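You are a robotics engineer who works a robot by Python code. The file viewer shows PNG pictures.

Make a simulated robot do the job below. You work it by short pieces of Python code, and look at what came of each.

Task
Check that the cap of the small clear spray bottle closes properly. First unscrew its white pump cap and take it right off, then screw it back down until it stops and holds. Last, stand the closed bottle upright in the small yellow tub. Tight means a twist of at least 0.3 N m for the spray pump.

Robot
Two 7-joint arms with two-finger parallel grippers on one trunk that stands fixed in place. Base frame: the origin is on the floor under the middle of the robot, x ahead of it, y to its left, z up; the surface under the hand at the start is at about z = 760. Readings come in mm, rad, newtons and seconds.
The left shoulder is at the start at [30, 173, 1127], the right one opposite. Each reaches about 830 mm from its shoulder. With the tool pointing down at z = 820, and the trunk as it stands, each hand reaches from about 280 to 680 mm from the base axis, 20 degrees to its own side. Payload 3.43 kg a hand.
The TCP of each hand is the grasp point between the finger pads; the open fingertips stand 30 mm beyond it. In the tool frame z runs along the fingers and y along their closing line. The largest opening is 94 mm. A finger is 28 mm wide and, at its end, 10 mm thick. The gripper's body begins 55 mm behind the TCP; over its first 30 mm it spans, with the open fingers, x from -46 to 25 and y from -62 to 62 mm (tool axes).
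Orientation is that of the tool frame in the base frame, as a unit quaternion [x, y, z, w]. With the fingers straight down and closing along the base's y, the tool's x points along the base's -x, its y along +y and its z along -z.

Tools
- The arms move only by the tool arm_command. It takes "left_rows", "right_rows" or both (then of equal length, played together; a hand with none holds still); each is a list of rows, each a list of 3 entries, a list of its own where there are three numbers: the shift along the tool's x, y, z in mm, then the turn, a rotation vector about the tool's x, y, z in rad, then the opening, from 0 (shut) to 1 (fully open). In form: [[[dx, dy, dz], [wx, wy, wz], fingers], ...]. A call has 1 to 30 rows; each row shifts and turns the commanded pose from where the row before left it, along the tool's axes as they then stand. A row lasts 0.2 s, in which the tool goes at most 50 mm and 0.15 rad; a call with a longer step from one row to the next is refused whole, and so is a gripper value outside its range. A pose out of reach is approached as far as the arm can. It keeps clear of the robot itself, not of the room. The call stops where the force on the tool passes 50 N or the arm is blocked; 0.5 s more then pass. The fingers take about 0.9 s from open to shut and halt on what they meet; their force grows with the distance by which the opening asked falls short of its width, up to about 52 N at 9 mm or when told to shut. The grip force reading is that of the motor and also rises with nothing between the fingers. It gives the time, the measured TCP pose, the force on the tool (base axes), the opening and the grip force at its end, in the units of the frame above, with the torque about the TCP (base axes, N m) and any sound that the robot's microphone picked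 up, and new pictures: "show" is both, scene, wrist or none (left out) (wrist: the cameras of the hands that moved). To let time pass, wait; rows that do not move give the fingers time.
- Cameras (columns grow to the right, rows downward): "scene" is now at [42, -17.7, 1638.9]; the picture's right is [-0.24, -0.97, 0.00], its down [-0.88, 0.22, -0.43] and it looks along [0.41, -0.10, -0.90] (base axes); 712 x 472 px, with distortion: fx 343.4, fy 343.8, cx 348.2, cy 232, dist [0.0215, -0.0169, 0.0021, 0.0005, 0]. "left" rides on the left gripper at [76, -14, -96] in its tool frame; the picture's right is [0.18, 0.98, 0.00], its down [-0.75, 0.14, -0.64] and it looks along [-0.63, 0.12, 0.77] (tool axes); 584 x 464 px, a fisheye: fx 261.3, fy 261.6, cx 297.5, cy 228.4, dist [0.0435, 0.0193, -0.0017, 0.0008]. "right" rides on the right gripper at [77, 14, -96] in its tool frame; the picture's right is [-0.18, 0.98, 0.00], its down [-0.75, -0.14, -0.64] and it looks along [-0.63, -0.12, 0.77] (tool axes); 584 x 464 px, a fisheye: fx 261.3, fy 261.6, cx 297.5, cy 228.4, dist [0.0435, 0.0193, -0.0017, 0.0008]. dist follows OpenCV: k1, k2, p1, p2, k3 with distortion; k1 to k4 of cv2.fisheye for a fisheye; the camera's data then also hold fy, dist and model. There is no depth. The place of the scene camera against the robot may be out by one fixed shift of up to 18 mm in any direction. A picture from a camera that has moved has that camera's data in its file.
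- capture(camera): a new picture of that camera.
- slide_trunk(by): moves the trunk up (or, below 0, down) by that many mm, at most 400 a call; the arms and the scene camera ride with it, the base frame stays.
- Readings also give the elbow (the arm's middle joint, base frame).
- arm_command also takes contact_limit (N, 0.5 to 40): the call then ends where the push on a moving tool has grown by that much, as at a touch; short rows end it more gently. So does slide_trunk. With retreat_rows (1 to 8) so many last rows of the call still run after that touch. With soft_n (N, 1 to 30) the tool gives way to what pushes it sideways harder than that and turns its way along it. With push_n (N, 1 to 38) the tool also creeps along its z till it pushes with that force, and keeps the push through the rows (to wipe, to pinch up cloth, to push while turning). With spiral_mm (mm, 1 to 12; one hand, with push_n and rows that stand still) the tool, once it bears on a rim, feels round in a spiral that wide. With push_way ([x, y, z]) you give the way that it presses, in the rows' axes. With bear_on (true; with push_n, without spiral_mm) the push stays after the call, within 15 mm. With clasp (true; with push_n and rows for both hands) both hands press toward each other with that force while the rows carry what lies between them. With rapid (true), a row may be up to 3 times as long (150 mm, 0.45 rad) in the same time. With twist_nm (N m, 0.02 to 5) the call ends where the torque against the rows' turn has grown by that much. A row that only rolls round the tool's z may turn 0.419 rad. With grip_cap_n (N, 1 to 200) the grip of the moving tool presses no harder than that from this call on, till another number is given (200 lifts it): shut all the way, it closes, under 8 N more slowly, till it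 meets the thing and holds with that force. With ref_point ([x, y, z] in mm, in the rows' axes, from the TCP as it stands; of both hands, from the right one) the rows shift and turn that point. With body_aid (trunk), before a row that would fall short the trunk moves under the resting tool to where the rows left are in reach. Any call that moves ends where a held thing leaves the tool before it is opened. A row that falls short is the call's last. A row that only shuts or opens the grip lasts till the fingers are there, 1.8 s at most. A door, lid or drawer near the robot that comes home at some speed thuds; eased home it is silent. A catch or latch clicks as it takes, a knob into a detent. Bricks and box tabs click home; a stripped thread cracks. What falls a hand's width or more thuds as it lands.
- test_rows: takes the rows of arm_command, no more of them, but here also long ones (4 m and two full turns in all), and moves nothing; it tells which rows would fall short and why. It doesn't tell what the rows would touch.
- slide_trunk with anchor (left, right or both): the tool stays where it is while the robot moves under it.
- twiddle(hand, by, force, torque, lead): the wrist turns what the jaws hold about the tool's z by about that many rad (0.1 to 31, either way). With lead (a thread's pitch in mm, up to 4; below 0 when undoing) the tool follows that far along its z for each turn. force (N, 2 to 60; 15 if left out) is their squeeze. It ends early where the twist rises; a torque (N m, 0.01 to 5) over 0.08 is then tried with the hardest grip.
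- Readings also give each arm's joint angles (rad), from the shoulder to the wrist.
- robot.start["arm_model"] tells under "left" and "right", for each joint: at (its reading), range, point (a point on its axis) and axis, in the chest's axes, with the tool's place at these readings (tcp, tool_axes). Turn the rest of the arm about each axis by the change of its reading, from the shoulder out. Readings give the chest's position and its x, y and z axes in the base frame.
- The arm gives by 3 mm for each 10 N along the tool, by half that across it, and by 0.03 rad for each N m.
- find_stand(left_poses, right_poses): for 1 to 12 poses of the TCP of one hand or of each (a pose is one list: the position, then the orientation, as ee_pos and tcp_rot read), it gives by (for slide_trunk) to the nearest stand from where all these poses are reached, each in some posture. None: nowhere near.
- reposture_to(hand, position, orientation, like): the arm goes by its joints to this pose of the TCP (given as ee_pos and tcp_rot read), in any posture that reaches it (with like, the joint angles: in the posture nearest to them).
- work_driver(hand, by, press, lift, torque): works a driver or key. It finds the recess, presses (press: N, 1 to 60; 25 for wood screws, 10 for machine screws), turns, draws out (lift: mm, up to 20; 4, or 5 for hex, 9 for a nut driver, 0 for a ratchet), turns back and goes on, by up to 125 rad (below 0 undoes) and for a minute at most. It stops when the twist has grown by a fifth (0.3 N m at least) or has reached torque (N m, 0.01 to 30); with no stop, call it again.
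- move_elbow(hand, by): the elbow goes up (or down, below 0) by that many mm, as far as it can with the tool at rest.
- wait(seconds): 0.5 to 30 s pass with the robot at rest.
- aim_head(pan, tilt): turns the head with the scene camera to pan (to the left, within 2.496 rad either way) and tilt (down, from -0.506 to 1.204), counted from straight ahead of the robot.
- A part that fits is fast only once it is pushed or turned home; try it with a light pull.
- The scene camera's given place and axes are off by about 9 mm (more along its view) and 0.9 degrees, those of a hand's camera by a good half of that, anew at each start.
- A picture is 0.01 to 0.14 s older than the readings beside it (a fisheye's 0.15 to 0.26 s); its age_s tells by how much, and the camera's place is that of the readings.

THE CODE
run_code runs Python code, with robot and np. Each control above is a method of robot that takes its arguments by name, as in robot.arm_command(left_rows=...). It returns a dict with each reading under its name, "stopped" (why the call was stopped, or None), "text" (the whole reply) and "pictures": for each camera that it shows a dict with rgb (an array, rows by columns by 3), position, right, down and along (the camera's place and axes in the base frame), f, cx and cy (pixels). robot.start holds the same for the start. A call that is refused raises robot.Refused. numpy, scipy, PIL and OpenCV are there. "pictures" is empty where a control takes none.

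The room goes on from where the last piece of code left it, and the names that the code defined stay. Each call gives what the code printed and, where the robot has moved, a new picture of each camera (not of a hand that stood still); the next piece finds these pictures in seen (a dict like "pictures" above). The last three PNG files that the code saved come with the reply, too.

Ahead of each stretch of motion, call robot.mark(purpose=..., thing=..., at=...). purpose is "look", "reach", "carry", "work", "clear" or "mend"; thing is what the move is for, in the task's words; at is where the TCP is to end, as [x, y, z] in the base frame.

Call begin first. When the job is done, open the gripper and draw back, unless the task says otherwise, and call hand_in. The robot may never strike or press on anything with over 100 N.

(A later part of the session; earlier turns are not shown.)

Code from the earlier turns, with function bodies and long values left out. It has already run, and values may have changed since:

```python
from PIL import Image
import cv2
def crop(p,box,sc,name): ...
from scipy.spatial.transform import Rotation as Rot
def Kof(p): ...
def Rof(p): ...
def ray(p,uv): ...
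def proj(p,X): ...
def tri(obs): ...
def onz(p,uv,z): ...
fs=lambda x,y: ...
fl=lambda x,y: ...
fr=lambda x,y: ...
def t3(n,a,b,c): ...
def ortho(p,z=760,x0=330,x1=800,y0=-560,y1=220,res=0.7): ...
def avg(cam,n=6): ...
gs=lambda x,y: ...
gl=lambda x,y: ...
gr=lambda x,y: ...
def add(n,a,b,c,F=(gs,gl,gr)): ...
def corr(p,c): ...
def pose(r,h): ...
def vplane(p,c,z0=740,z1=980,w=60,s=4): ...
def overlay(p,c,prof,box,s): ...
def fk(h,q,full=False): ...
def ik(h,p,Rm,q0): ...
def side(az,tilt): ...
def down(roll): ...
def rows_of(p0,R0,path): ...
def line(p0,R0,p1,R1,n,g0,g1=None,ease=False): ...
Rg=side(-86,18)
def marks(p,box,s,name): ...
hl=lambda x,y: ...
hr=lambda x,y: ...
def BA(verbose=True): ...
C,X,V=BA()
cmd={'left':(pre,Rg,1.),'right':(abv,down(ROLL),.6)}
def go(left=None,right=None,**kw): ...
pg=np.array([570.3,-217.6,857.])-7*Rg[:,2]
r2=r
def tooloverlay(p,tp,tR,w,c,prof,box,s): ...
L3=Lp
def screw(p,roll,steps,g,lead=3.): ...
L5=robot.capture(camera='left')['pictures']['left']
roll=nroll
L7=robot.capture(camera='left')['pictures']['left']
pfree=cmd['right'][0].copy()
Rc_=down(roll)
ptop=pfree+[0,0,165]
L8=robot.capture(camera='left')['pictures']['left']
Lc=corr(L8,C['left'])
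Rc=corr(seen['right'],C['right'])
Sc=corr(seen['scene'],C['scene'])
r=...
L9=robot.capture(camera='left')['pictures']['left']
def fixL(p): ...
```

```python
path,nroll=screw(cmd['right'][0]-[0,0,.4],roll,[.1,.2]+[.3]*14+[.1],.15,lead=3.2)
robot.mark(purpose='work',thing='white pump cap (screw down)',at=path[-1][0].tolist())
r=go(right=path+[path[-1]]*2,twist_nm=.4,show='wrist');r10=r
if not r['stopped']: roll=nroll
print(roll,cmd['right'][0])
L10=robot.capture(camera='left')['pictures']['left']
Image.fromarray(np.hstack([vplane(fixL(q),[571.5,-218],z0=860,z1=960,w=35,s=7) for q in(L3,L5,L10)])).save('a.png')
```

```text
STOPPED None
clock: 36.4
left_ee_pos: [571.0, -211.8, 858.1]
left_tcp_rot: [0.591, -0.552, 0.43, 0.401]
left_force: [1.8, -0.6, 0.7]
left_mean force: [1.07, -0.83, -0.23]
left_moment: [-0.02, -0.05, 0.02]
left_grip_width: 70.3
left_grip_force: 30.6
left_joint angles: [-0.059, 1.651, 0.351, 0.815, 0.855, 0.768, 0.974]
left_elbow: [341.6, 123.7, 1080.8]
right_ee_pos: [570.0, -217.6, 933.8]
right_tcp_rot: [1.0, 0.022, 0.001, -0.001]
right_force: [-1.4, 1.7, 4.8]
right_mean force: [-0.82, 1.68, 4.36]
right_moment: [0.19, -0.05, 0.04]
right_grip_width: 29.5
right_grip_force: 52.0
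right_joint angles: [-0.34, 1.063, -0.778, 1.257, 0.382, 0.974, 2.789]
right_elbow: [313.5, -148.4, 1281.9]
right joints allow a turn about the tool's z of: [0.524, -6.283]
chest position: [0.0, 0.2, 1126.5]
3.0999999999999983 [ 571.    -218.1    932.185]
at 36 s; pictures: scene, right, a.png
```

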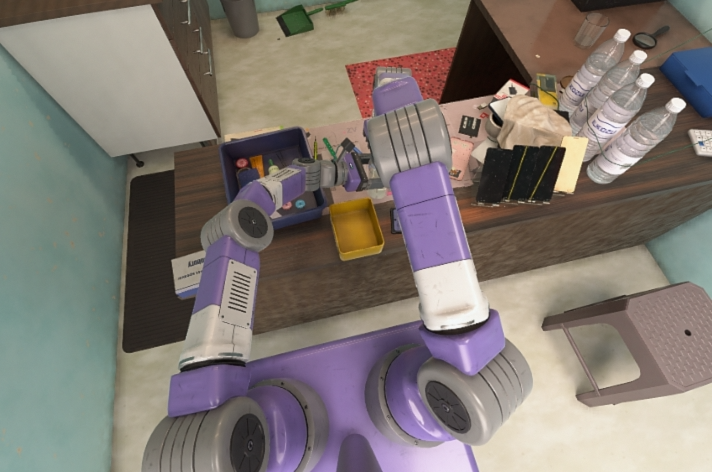

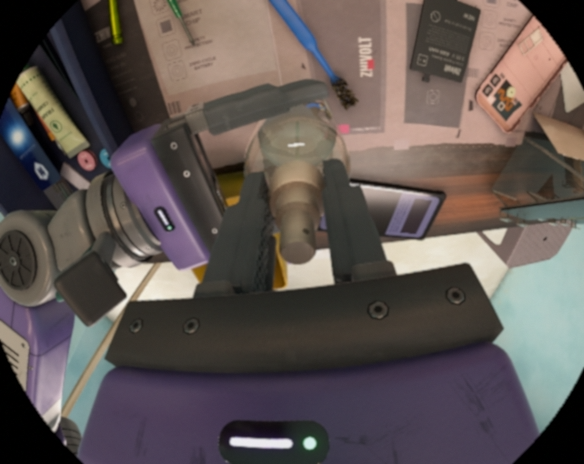

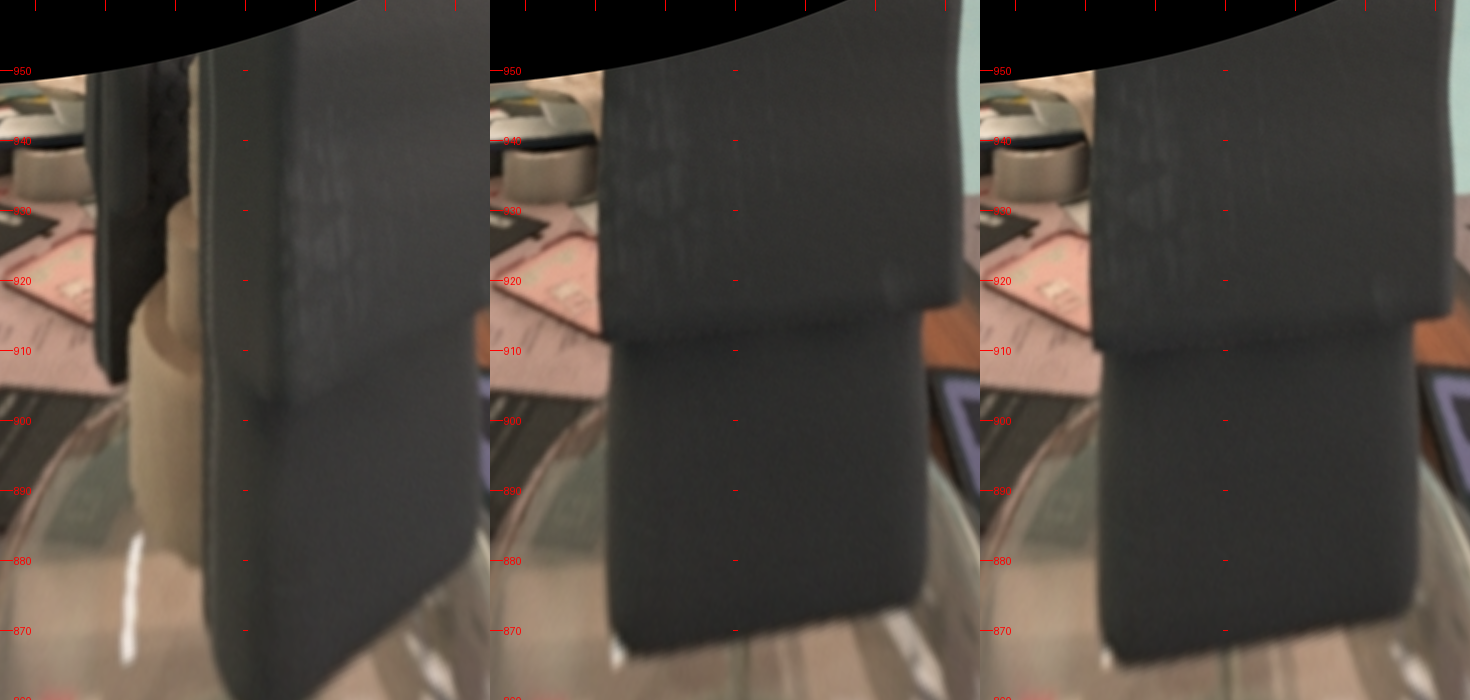

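```python
p=cmd['right'][0]+[0,0,1.2]
robot.mark(purpose='work',thing='white pump cap (regrip and screw down)',at=(p-[0,0,2]).tolist())
path=[(p,down(roll),.15),(p,down(roll),.47)]
pa,nroll=screw(p,roll,[-.4]*14,.47,lead=0);path+=pa
path+=[(p,down(nroll),.47),(p,down(nroll),.15),(p,down(nroll),.15)]
r=go(right=path,grip_cap_n=28);roll=nroll
if not r['stopped'] and 27<r['right_grip_width']<33:
    path,nroll=screw(p-[0,0,.5],roll,[.1]+[.28]*8+[.12]*21,.15,lead=3.1)
    r=go(right=path,twist_nm=.15,show='wrist');r11=r
    def rollof(r): return Rot.from_matrix(down(0).T@pose(r,'right')[1]).as_rotvec()[2]
    print(rollof(r),cmd['right'][0])
```

```text
STOPPED None
clock: 41.6
left_ee_pos: [571.2, -211.5, 858.2]
left_tcp_rot: [0.591, -0.552, 0.43, 0.401]
left_force: [1.5, 0.6, -0.4]
left_mean force: [0.21, 0.24, 0.21]
left_moment: [-0.05, -0.02, -0.03]
left_grip_width: 70.3
left_grip_force: 30.3
left_joint angles: [-0.058, 1.653, 0.351, 0.813, 0.855, 0.77, 0.974]
left_elbow: [341.6, 123.7, 1080.8]
right_ee_pos: [571.9, -218.0, 933.5]
right_tcp_rot: [0.949, -0.315, -0.003, 0.001]
right_force: [-0.7, -0.4, 0.1]
right_mean force: [0.05, -0.04, -0.01]
right_moment: [-0.02, 0.03, 0.01]
right_grip_width: 30.2
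right_grip_force: 25.4
right_joint angles: [0.297, 0.967, 0.41, 1.246, -0.787, 1.103, -2.138]
right_elbow: [306.3, -292.6, 1250.5]
right joints allow a turn about the tool's z of: [6.109, -1.047]
chest position: [-0.9, 1.0, 1128.3]
STOPPED stopped in row 29 (right hand): the torque grew by the amount asked; the commanded pose is now the measured one
clock: 47.7
left_ee_pos: [571.8, -213.5, 858.8]
left_tcp_rot: [0.592, -0.552, 0.43, 0.401]
left_force: [-0.3, -0.9, -1.2]
left_moment: [0.01, 0.03, 0.21]
left_grip_width: 70.3
left_grip_force: 30.7
left_joint angles: [-0.061, 1.655, 0.351, 0.813, 0.855, 0.766, 0.976]
left_elbow: [347.0, 121.8, 1081.4]
right_ee_pos: [571.5, -218.5, 930.9]
right_tcp_rot: [0.841, 0.541, 0.0, -0.002]
right_force: [-0.3, 0.3, -0.8]
right_moment: [-0.1, 0.0, -0.23]
right_grip_width: 30.2
right_grip_force: 24.8
right_joint angles: [-0.22, 0.995, -0.536, 1.257, 0.122, 0.934, 1.84]
right_elbow: [315.7, -184.9, 1285.0]
right joints allow a turn about the tool's z of: [1.571, -5.411]
chest position: [-1.1, 0.8, 1128.4]
stopped in row 29 (right hand): the torque grew by the amount asked; the commanded pose is now the measured one
1.998313763260653 [ 571.5 -218.5  930.9]
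at 48 s; pictures: scene, right
```

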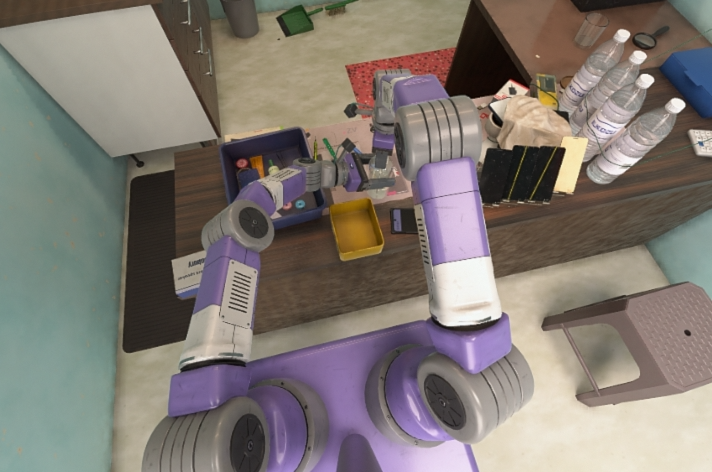

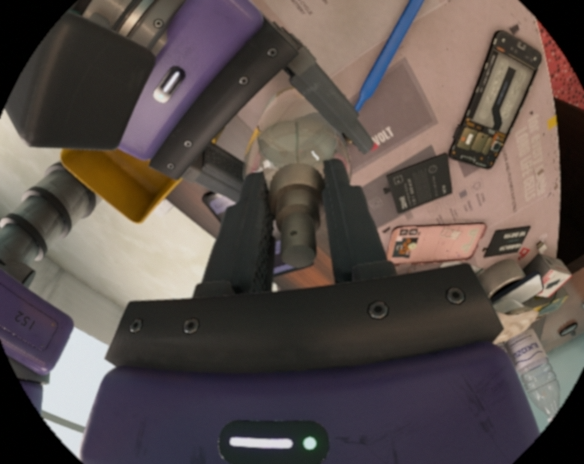

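```python
roll=rollof(r);p=np.array([571,-218.1,931.]);cmd['right']=(p,down(roll),.15)
robot.mark(purpose='work',thing='white pump cap (tighten)',at=p.tolist())
path,roll=screw(p,roll,[.04]*4,.15,lead=3)
r=go(right=path+[path[-1]]*2,grip_cap_n=45,show='wrist');r12=r;print(rollof(r))
```

```text
STOPPED None
clock: 49.0
left_ee_pos: [571.3, -212.9, 859.4]
left_tcp_rot: [0.587, -0.557, 0.425, 0.405]
left_force: [3.2, -0.1, 0.6]
left_mean force: [3.16, 0.01, -0.12]
left_moment: [-0.02, 0.14, -0.36]
left_grip_width: 70.3
left_grip_force: 30.5
left_joint angles: [-0.07, 1.663, 0.339, 0.782, 0.843, 0.799, 0.998]
left_elbow: [345.8, 119.8, 1080.8]
right_ee_pos: [571.9, -217.4, 930.9]
right_tcp_rot: [0.876, 0.482, 0.0, -0.002]
right_force: [-2.7, 1.0, 1.0]
right_mean force: [-2.66, 0.63, 1.29]
right_moment: [0.01, -0.03, 0.38]
right_grip_width: 29.9
right_grip_force: 40.9
right_joint angles: [-0.236, 1.005, -0.569, 1.251, 0.155, 0.941, 1.96]
right_elbow: [313.7, -177.3, 1283.2]
right joints allow a turn about the tool's z of: [1.396, -5.585]
chest position: [-1.0, 0.9, 1128.4]
2.1355523285012668
at 49 s; pictures: scene, right
```

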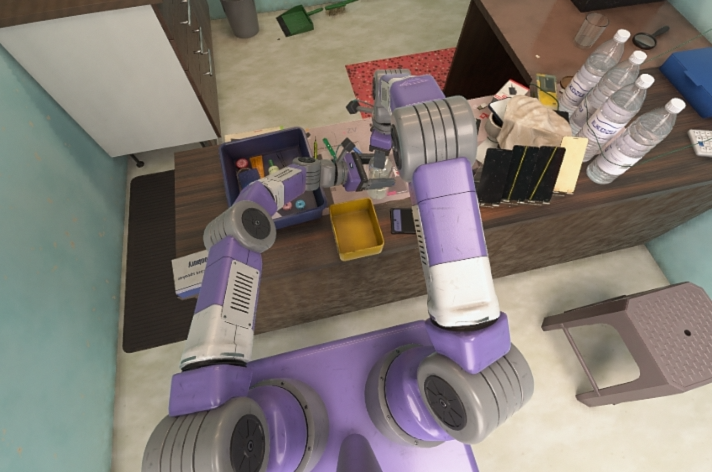

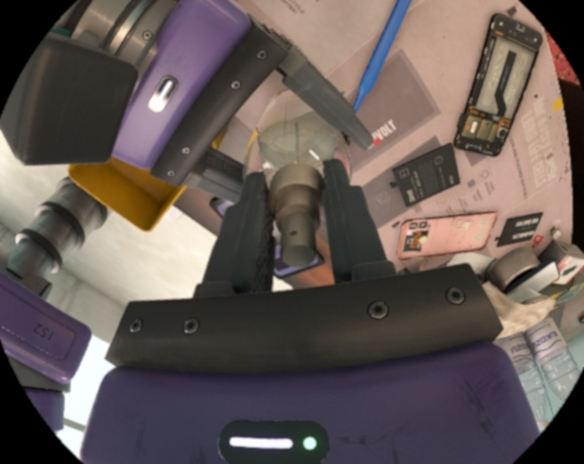

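```python
path,roll=screw(cmd['right'][0],roll,[.03]*2,.15,lead=3)
r=go(right=path+[path[-1]]*2,show='wrist');r13=r;print(rollof(r))
L13=robot.capture(camera='left')['pictures']['left']
Image.fromarray(np.hstack([vplane(fixL(q),[571.5,-218],z0=860,z1=960,w=35,s=7) for q in(r2['pictures']['left'],L13)])).save('a.png')
Image.fromarray(np.hstack([cv2.resize(q['pictures']['right']['rgb'][150:280,250:345],None,fx=5,fy=5,interpolation=cv2.INTER_CUBIC) for q in(r11,r12,r13)])).save('b.png')
```

```text
STOPPED None
clock: 49.9
left_ee_pos: [570.9, -212.9, 859.4]
left_tcp_rot: [0.587, -0.558, 0.424, 0.406]
left_force: [3.2, 0.0, -0.5]
left_mean force: [3.3, -0.22, -0.3]
left_moment: [-0.01, 0.14, -0.45]
left_grip_width: 70.3
left_grip_force: 30.3
left_joint angles: [-0.07, 1.663, 0.337, 0.78, 0.841, 0.801, 1.0]
left_elbow: [345.8, 119.8, 1080.8]
right_ee_pos: [571.5, -217.4, 930.9]
right_tcp_rot: [0.89, 0.457, -0.002, -0.002]
right_force: [-3.0, 0.2, 0.5]
right_mean force: [-2.41, 0.01, 0.71]
right_moment: [0.02, -0.02, 0.43]
right_grip_width: 29.9
right_grip_force: 40.4
right_joint angles: [-0.243, 1.009, -0.581, 1.253, 0.169, 0.942, 2.007]
right_elbow: [316.2, -174.5, 1282.8]
right joints allow a turn about the tool's z of: [1.396, -5.585]
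chest position: [-0.9, 0.9, 1128.4]
2.1928339803604784
at 50 s; pictures: scene, right, a.png, b.png
```

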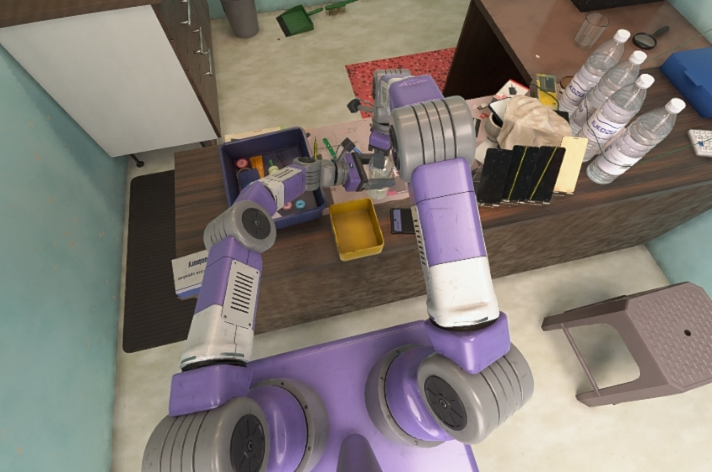

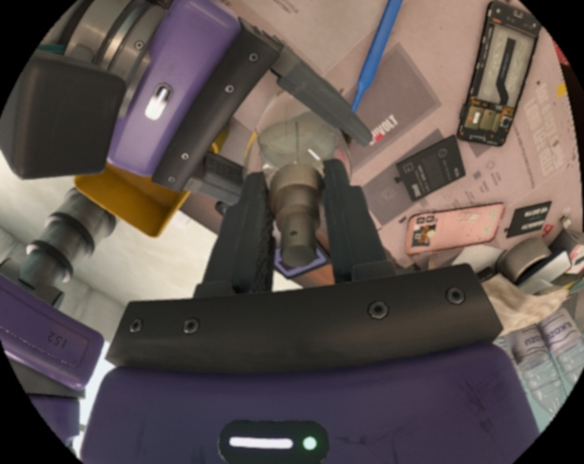

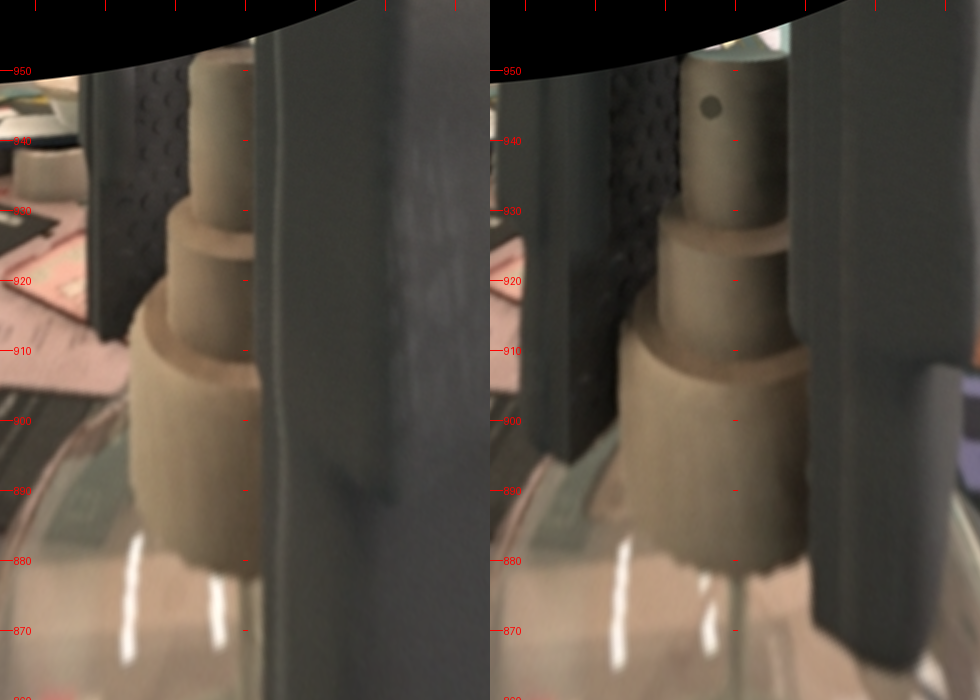

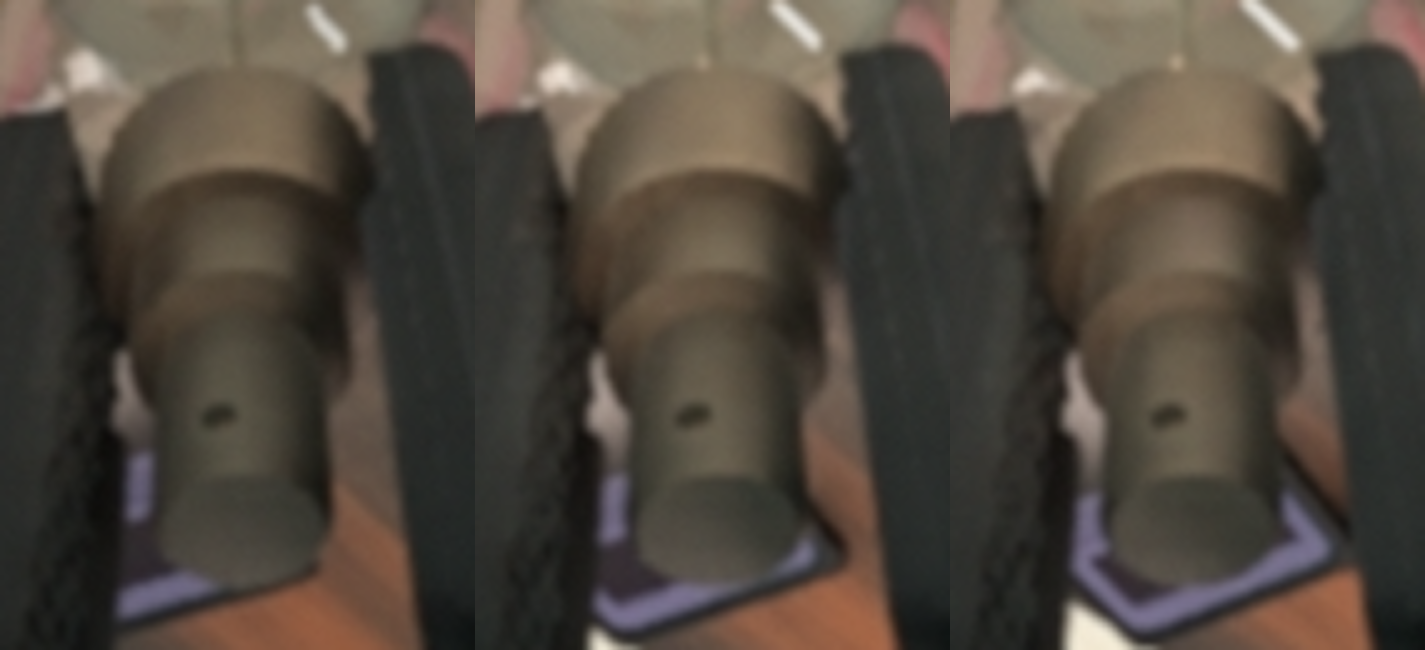

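```python
def bez(Ps,n):
    out=[]
    for i in range(1,n+1):
        s=i/n;s=.5*s+.5*(3*s*s-2*s**3);Q=[np.array(q,float) for q in Ps]
        while len(Q)>1: Q=[a*(1-s)+b*s for a,b in zip(Q,Q[1:])]
        out.append(Q[0])
    return out
lend=np.array([540,10,975.])
pL=[(pg,Rg,1.)]+[(q,Rg,1.) for q in bez([pg,pg-130*Rg[:,2],pg-170*Rg[:,2],lend],12)]
p,Rk,_=cmd['right'];tub=np.mean([X[k] for k in X if k.startswith('tub')],0);print(tub)
over=np.array([tub[0],tub[1],p[2]+80])
up=p+[0,0,70]
pR=[(p+[0,0,z],Rk,.15) for z in(4,14,30,50,70)]+[(q,Rk,.15) for q in bez([up,up+[0,0,45],over+[0,0,35],over],12)]
t1=robot.test_rows(left_rows=rows_of(pg,Rg,pL))['text'];t2=robot.test_rows(right_rows=rows_of(p,Rk,pR+[(over-[0,0,80],Rk,.15)]))['text'];print(t1,t2)
if t1.startswith('every'):
    robot.mark(purpose='clear',thing='small clear spray bottle (left hand lets go)',at=lend.tolist())
    r=go(left=pL)
    t2=robot.test_rows(right_rows=rows_of(p,Rk,pR+[(over-[0,0,80],Rk,.15)]))['text'];print(t2)
    if not r['stopped'] and t2.startswith('every'):
        robot.mark(purpose='carry',thing='closed spray bottle into the small yellow tub',at=(over-[0,0,78]).tolist())
        r=go(right=pR,show='both');r14=r
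```

```text
[ 443.875 -118.936  820.079]
every row is in reach every row is in reach
STOPPED None
clock: 53.5
left_ee_pos: [542.1, 8.3, 977.3]
left_tcp_rot: [0.593, -0.553, 0.427, 0.402]
left_force: [0.4, -0.7, 1.7]
left_moment: [0.01, 0.02, -0.01]
left_grip_width: 93.9
left_grip_force: 0.1
left_joint angles: [0.33, 1.042, 0.333, 1.471, 0.817, 0.913, 0.88]
left_elbow: [312.8, 296.3, 1226.1]
right_ee_pos: [571.8, -217.3, 930.8]
right_tcp_rot: [0.892, 0.452, -0.001, -0.003]
right_force: [0.5, 0.9, 0.6]
right_moment: [-0.02, -0.04, 0.0]
right_grip_width: 29.9
right_grip_force: 40.5
right_joint angles: [-0.243, 1.011, -0.585, 1.25, 0.173, 0.944, 2.018]
right_elbow: [316.2, -174.5, 1282.8]
left joints allow a turn about the tool's z of: [5.061, -2.269]
chest position: [-1.1, 1.0, 1128.4]
every row is in reach
STOPPED None
clock: 57.2
left_ee_pos: [542.7, 7.4, 976.9]
left_tcp_rot: [0.592, -0.552, 0.428, 0.402]
left_force: [-0.3, 0.1, -0.5]
left_moment: [0.01, 0.0, 0.0]
left_grip_width: 93.9
left_grip_force: 0.1
left_joint angles: [0.33, 1.044, 0.333, 1.47, 0.815, 0.915, 0.881]
left_elbow: [313.9, 299.8, 1222.0]
right_ee_pos: [443.4, -122.4, 1010.1]
right_tcp_rot: [0.892, 0.452, -0.001, -0.003]
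right_force: [0.5, -0.5, -2.0]
right_moment: [-0.02, 0.01, 0.0]
right_grip_width: 29.9
right_grip_force: 41.5
right_joint angles: [-0.714, 0.641, -0.695, 1.866, 0.068, 0.803, 2.272]
right_elbow: [208.4, -142.3, 1400.3]
right joints allow a turn about the tool's z of: [1.571, -6.109]
chest position: [-0.8, 0.9, 1128.3]
at 57 s; pictures: scene, right, left
```

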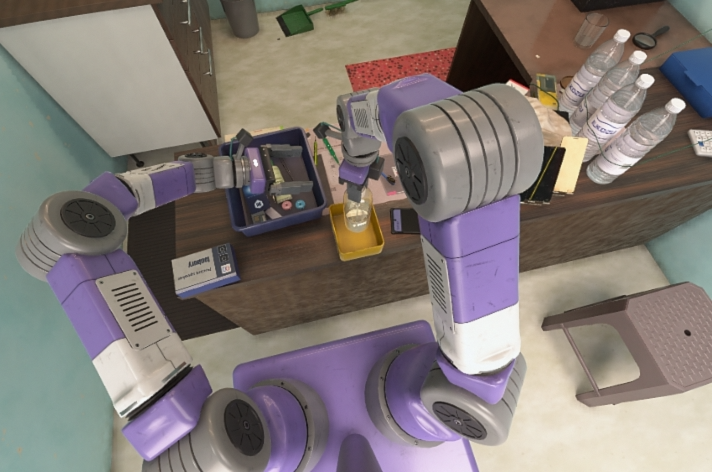

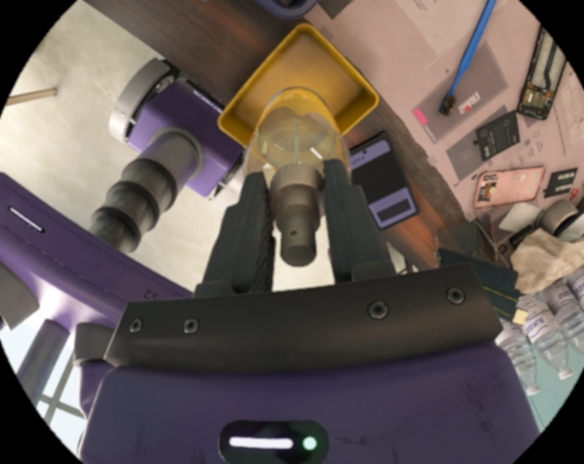

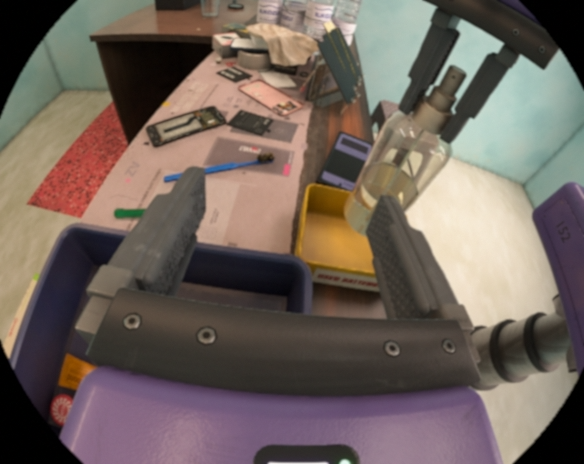

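```python
low=over+[0,2,-68]
robot.mark(purpose='carry',thing='closed spray bottle into the small yellow tub',at=(low-[0,0,10]).tolist())
r=go(right=line(over,Rk,low,Rk,6,.15,ease=True))
if not r['stopped'] and r['right_force'][2]<0:
    r=go(right=line(low,Rk,low-[0,0,14],Rk,7,.15),contact_limit=3,show='both');r15=r
    Lx=robot.capture(camera='left')['pictures']['left'];crop(Lx,(270,60,510,320),4,'a.png')
```

```text
STOPPED None
clock: 58.7
left_ee_pos: [542.8, 7.4, 976.9]
left_tcp_rot: [0.592, -0.552, 0.428, 0.402]
left_force: [0.4, 0.9, -0.3]
left_moment: [0.01, -0.03, -0.02]
left_grip_width: 93.9
left_grip_force: 0.1
left_joint angles: [0.328, 1.044, 0.333, 1.47, 0.815, 0.915, 0.881]
left_elbow: [313.9, 299.8, 1222.0]
right_ee_pos: [444.5, -119.6, 944.4]
right_tcp_rot: [0.892, 0.452, -0.001, -0.003]
right_force: [0.5, -0.2, -2.4]
right_moment: [0.01, -0.01, 0.0]
right_grip_width: 29.9
right_grip_force: 40.2
right_joint angles: [-0.616, 0.771, -0.627, 1.902, 0.131, 0.628, 2.224]
right_elbow: [244.2, -126.2, 1367.3]
right joints allow a turn about the tool's z of: [1.571, -6.283]
chest position: [-0.8, 0.8, 1128.3]
STOPPED stopped in row 7 (right hand): the force on the tool changed by as much as was asked; the commanded pose now lies on the row's line, as far along as the tool got
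clock: 60.5
left_ee_pos: [542.5, 7.4, 977.0]
left_tcp_rot: [0.592, -0.552, 0.428, 0.402]
left_force: [0.2, -0.5, -0.7]
left_moment: [-0.02, -0.02, 0.01]
left_grip_width: 93.9
left_grip_force: 0.1
left_joint angles: [0.328, 1.044, 0.333, 1.47, 0.815, 0.915, 0.881]
left_elbow: [313.9, 299.8, 1222.0]
right_ee_pos: [443.5, -117.7, 935.4]
right_tcp_rot: [0.892, 0.452, -0.001, -0.003]
right_force: [-0.3, -0.3, -1.9]
right_moment: [0.01, -0.02, 0.04]
right_grip_width: 29.9
right_grip_force: 39.6
right_joint angles: [-0.606, 0.791, -0.618, 1.902, 0.141, 0.607, 2.218]
right_elbow: [246.0, -128.4, 1360.6]
right joints allow a turn about the tool's z of: [1.571, -6.283]
chest position: [-1.1, 0.9, 1128.3]
stopped in row 7 (right hand): the force on the tool changed by as much as was asked; the commanded pose now lies on the row's line, as far along as the tool got
at 61 s; pictures: scene, right, a.png
```

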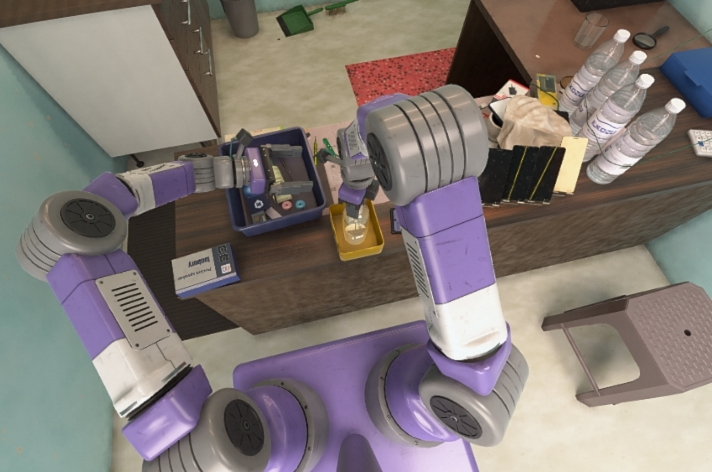

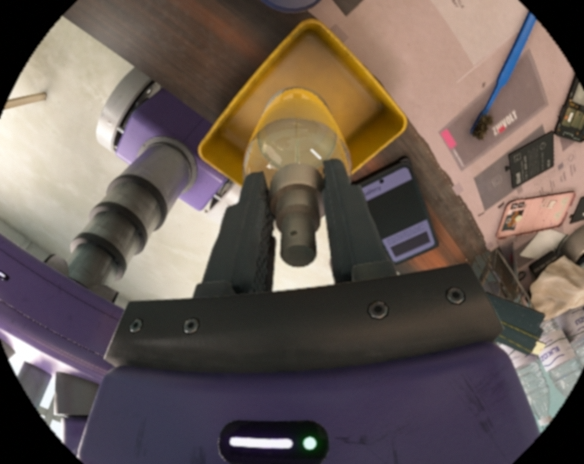

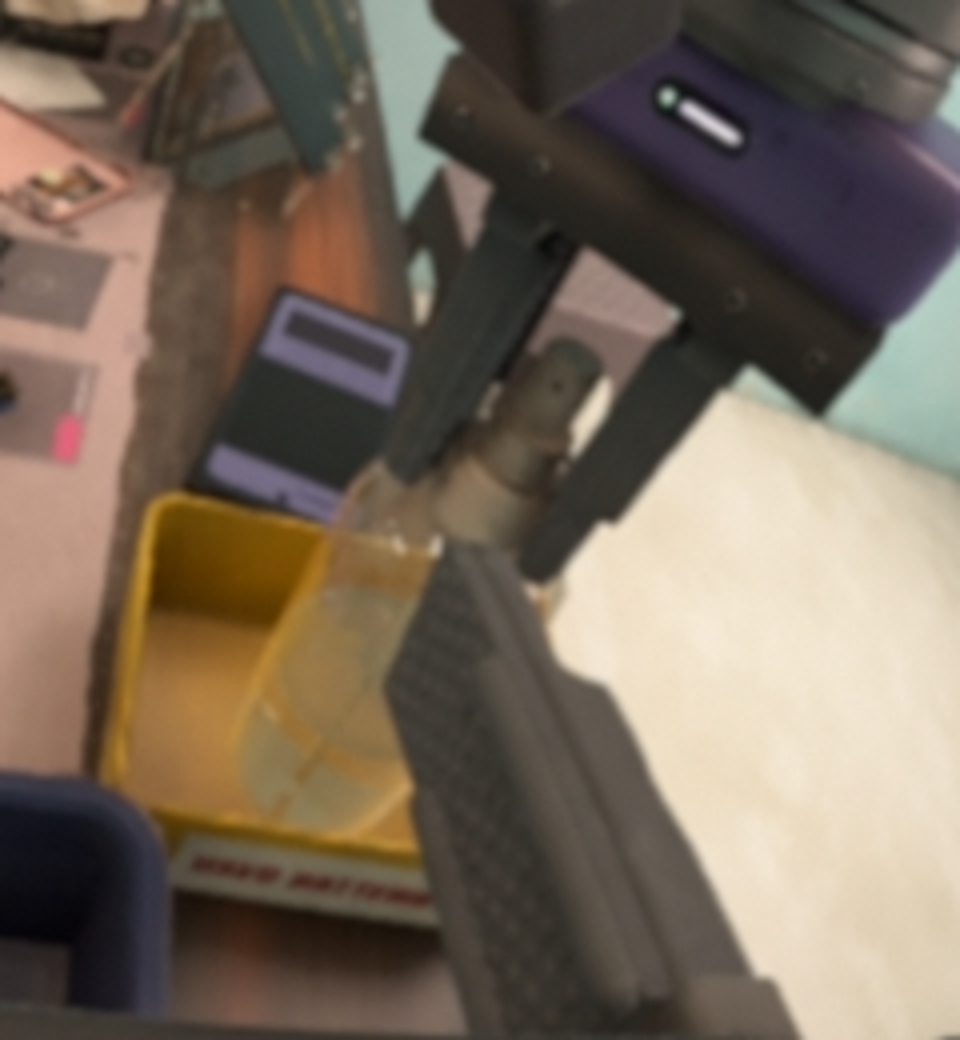

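```python
p,Rk,_=cmd['right'];q=p-[0,0,1.2];end=q+[15,-150,165]
robot.mark(purpose='clear',thing='closed spray bottle in the small yellow tub',at=end.tolist())
path=[(q,Rk,.15),(q,Rk,.7)]+[(a,Rk,.7) for a in bez([q,q+[0,0,110],q+[0,0,150],q+[0,-20,165],end],12)]
path=[(a,b,g if i<3 else min(1,.7+.06*(i-2))) for i,(a,b,g) in enumerate(path)]
print([ (np.round(a-q)).tolist() for a,b,g in path])
r=go(right=path,show='both')
Lx=robot.capture(camera='left')['pictures']['left'];crop(Lx,(270,60,510,320),4,'a.png');crop(r['pictures']['scene'],(300,130,440,280),6,'b.png')
```

```text
[[0.0, 0.0, 0.0], [0.0, 0.0, 0.0], [0.0, -0.0, 22.0], [0.0, -0.0, 47.0], [0.0, -1.0, 73.0], [0.0, -3.0, 98.0], [0.0, -7.0, 119.0], [1.0, -14.0, 135.0], [2.0, -27.0, 148.0], [4.0, -45.0, 156.0], [6.0, -69.0, 161.0], [9.0, -96.0, 164.0], [12.0, -125.0, 165.0], [15.0, -150.0, 165.0]]
STOPPED None
clock: 64.4
left_ee_pos: [542.5, 7.4, 977.1]
left_tcp_rot: [0.592, -0.552, 0.428, 0.402]
left_force: [0.0, -0.3, 0.3]
left_moment: [0.01, 0.01, -0.02]
left_grip_width: 93.9
left_grip_force: 0.2
left_joint angles: [0.328, 1.044, 0.333, 1.47, 0.815, 0.915, 0.881]
left_elbow: [313.9, 299.8, 1222.0]
right_ee_pos: [456.3, -270.2, 1098.0]
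right_tcp_rot: [0.893, 0.449, 0.003, -0.003]
right_force: [-0.3, -0.5, 0.2]
right_moment: [0.02, 0.02, -0.01]
right_grip_width: 94.0
right_grip_force: 0.1
right_joint angles: [-0.539, 0.452, -0.824, 1.66, -0.007, 1.086, 1.993]
right_elbow: [183.6, -211.9, 1409.2]
right joints allow a turn about the tool's z of: [1.92, -5.411]
chest position: [-1.1, 0.9, 1128.4]
at 64 s; pictures: scene, right, a.png, b.png
```

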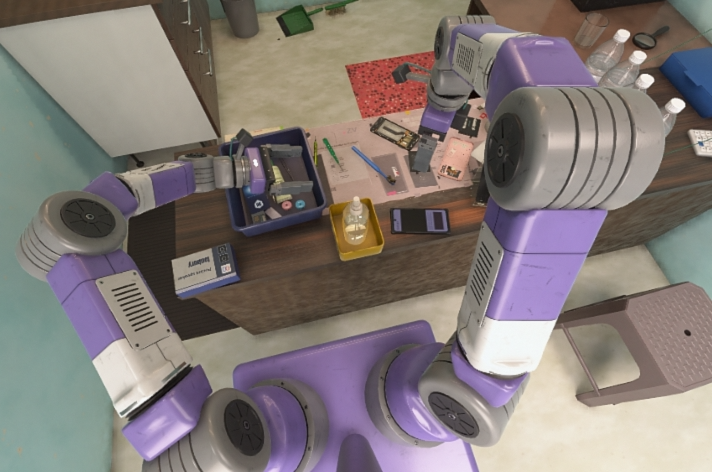

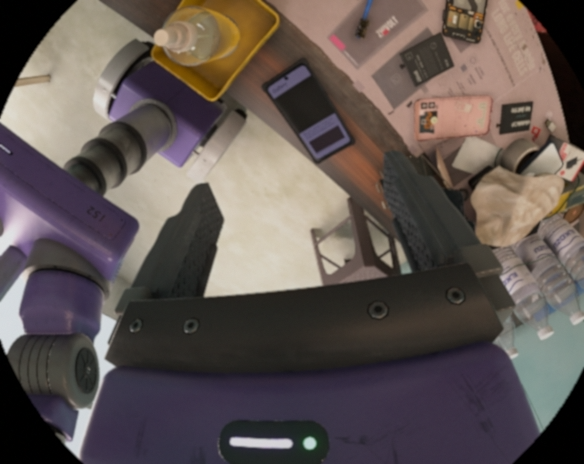

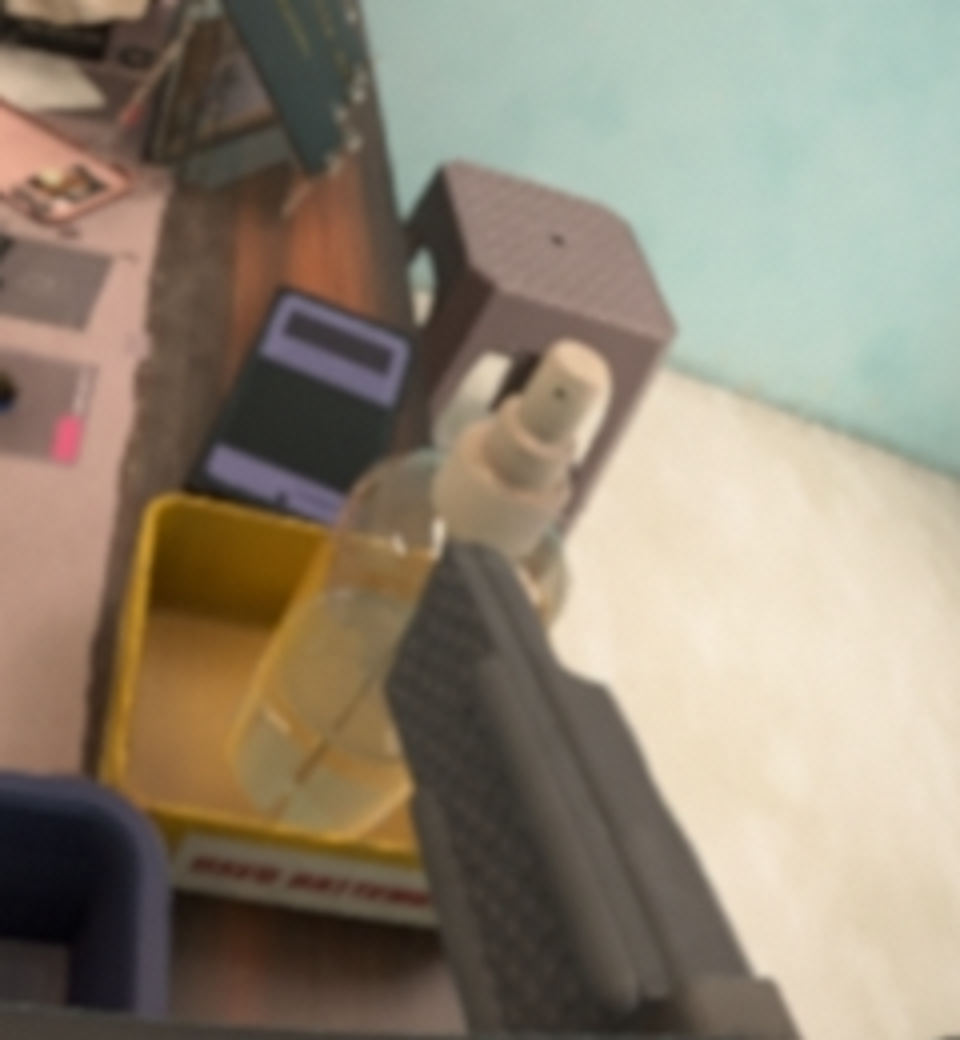

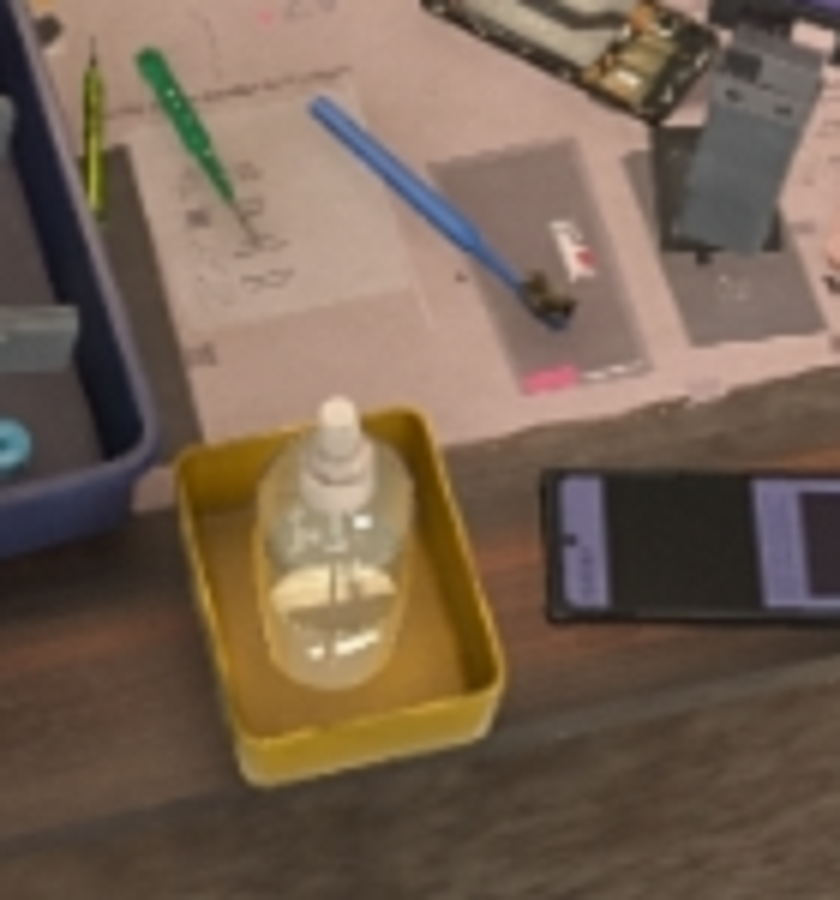

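Request:
hand_in()

```text
Handed in.
```

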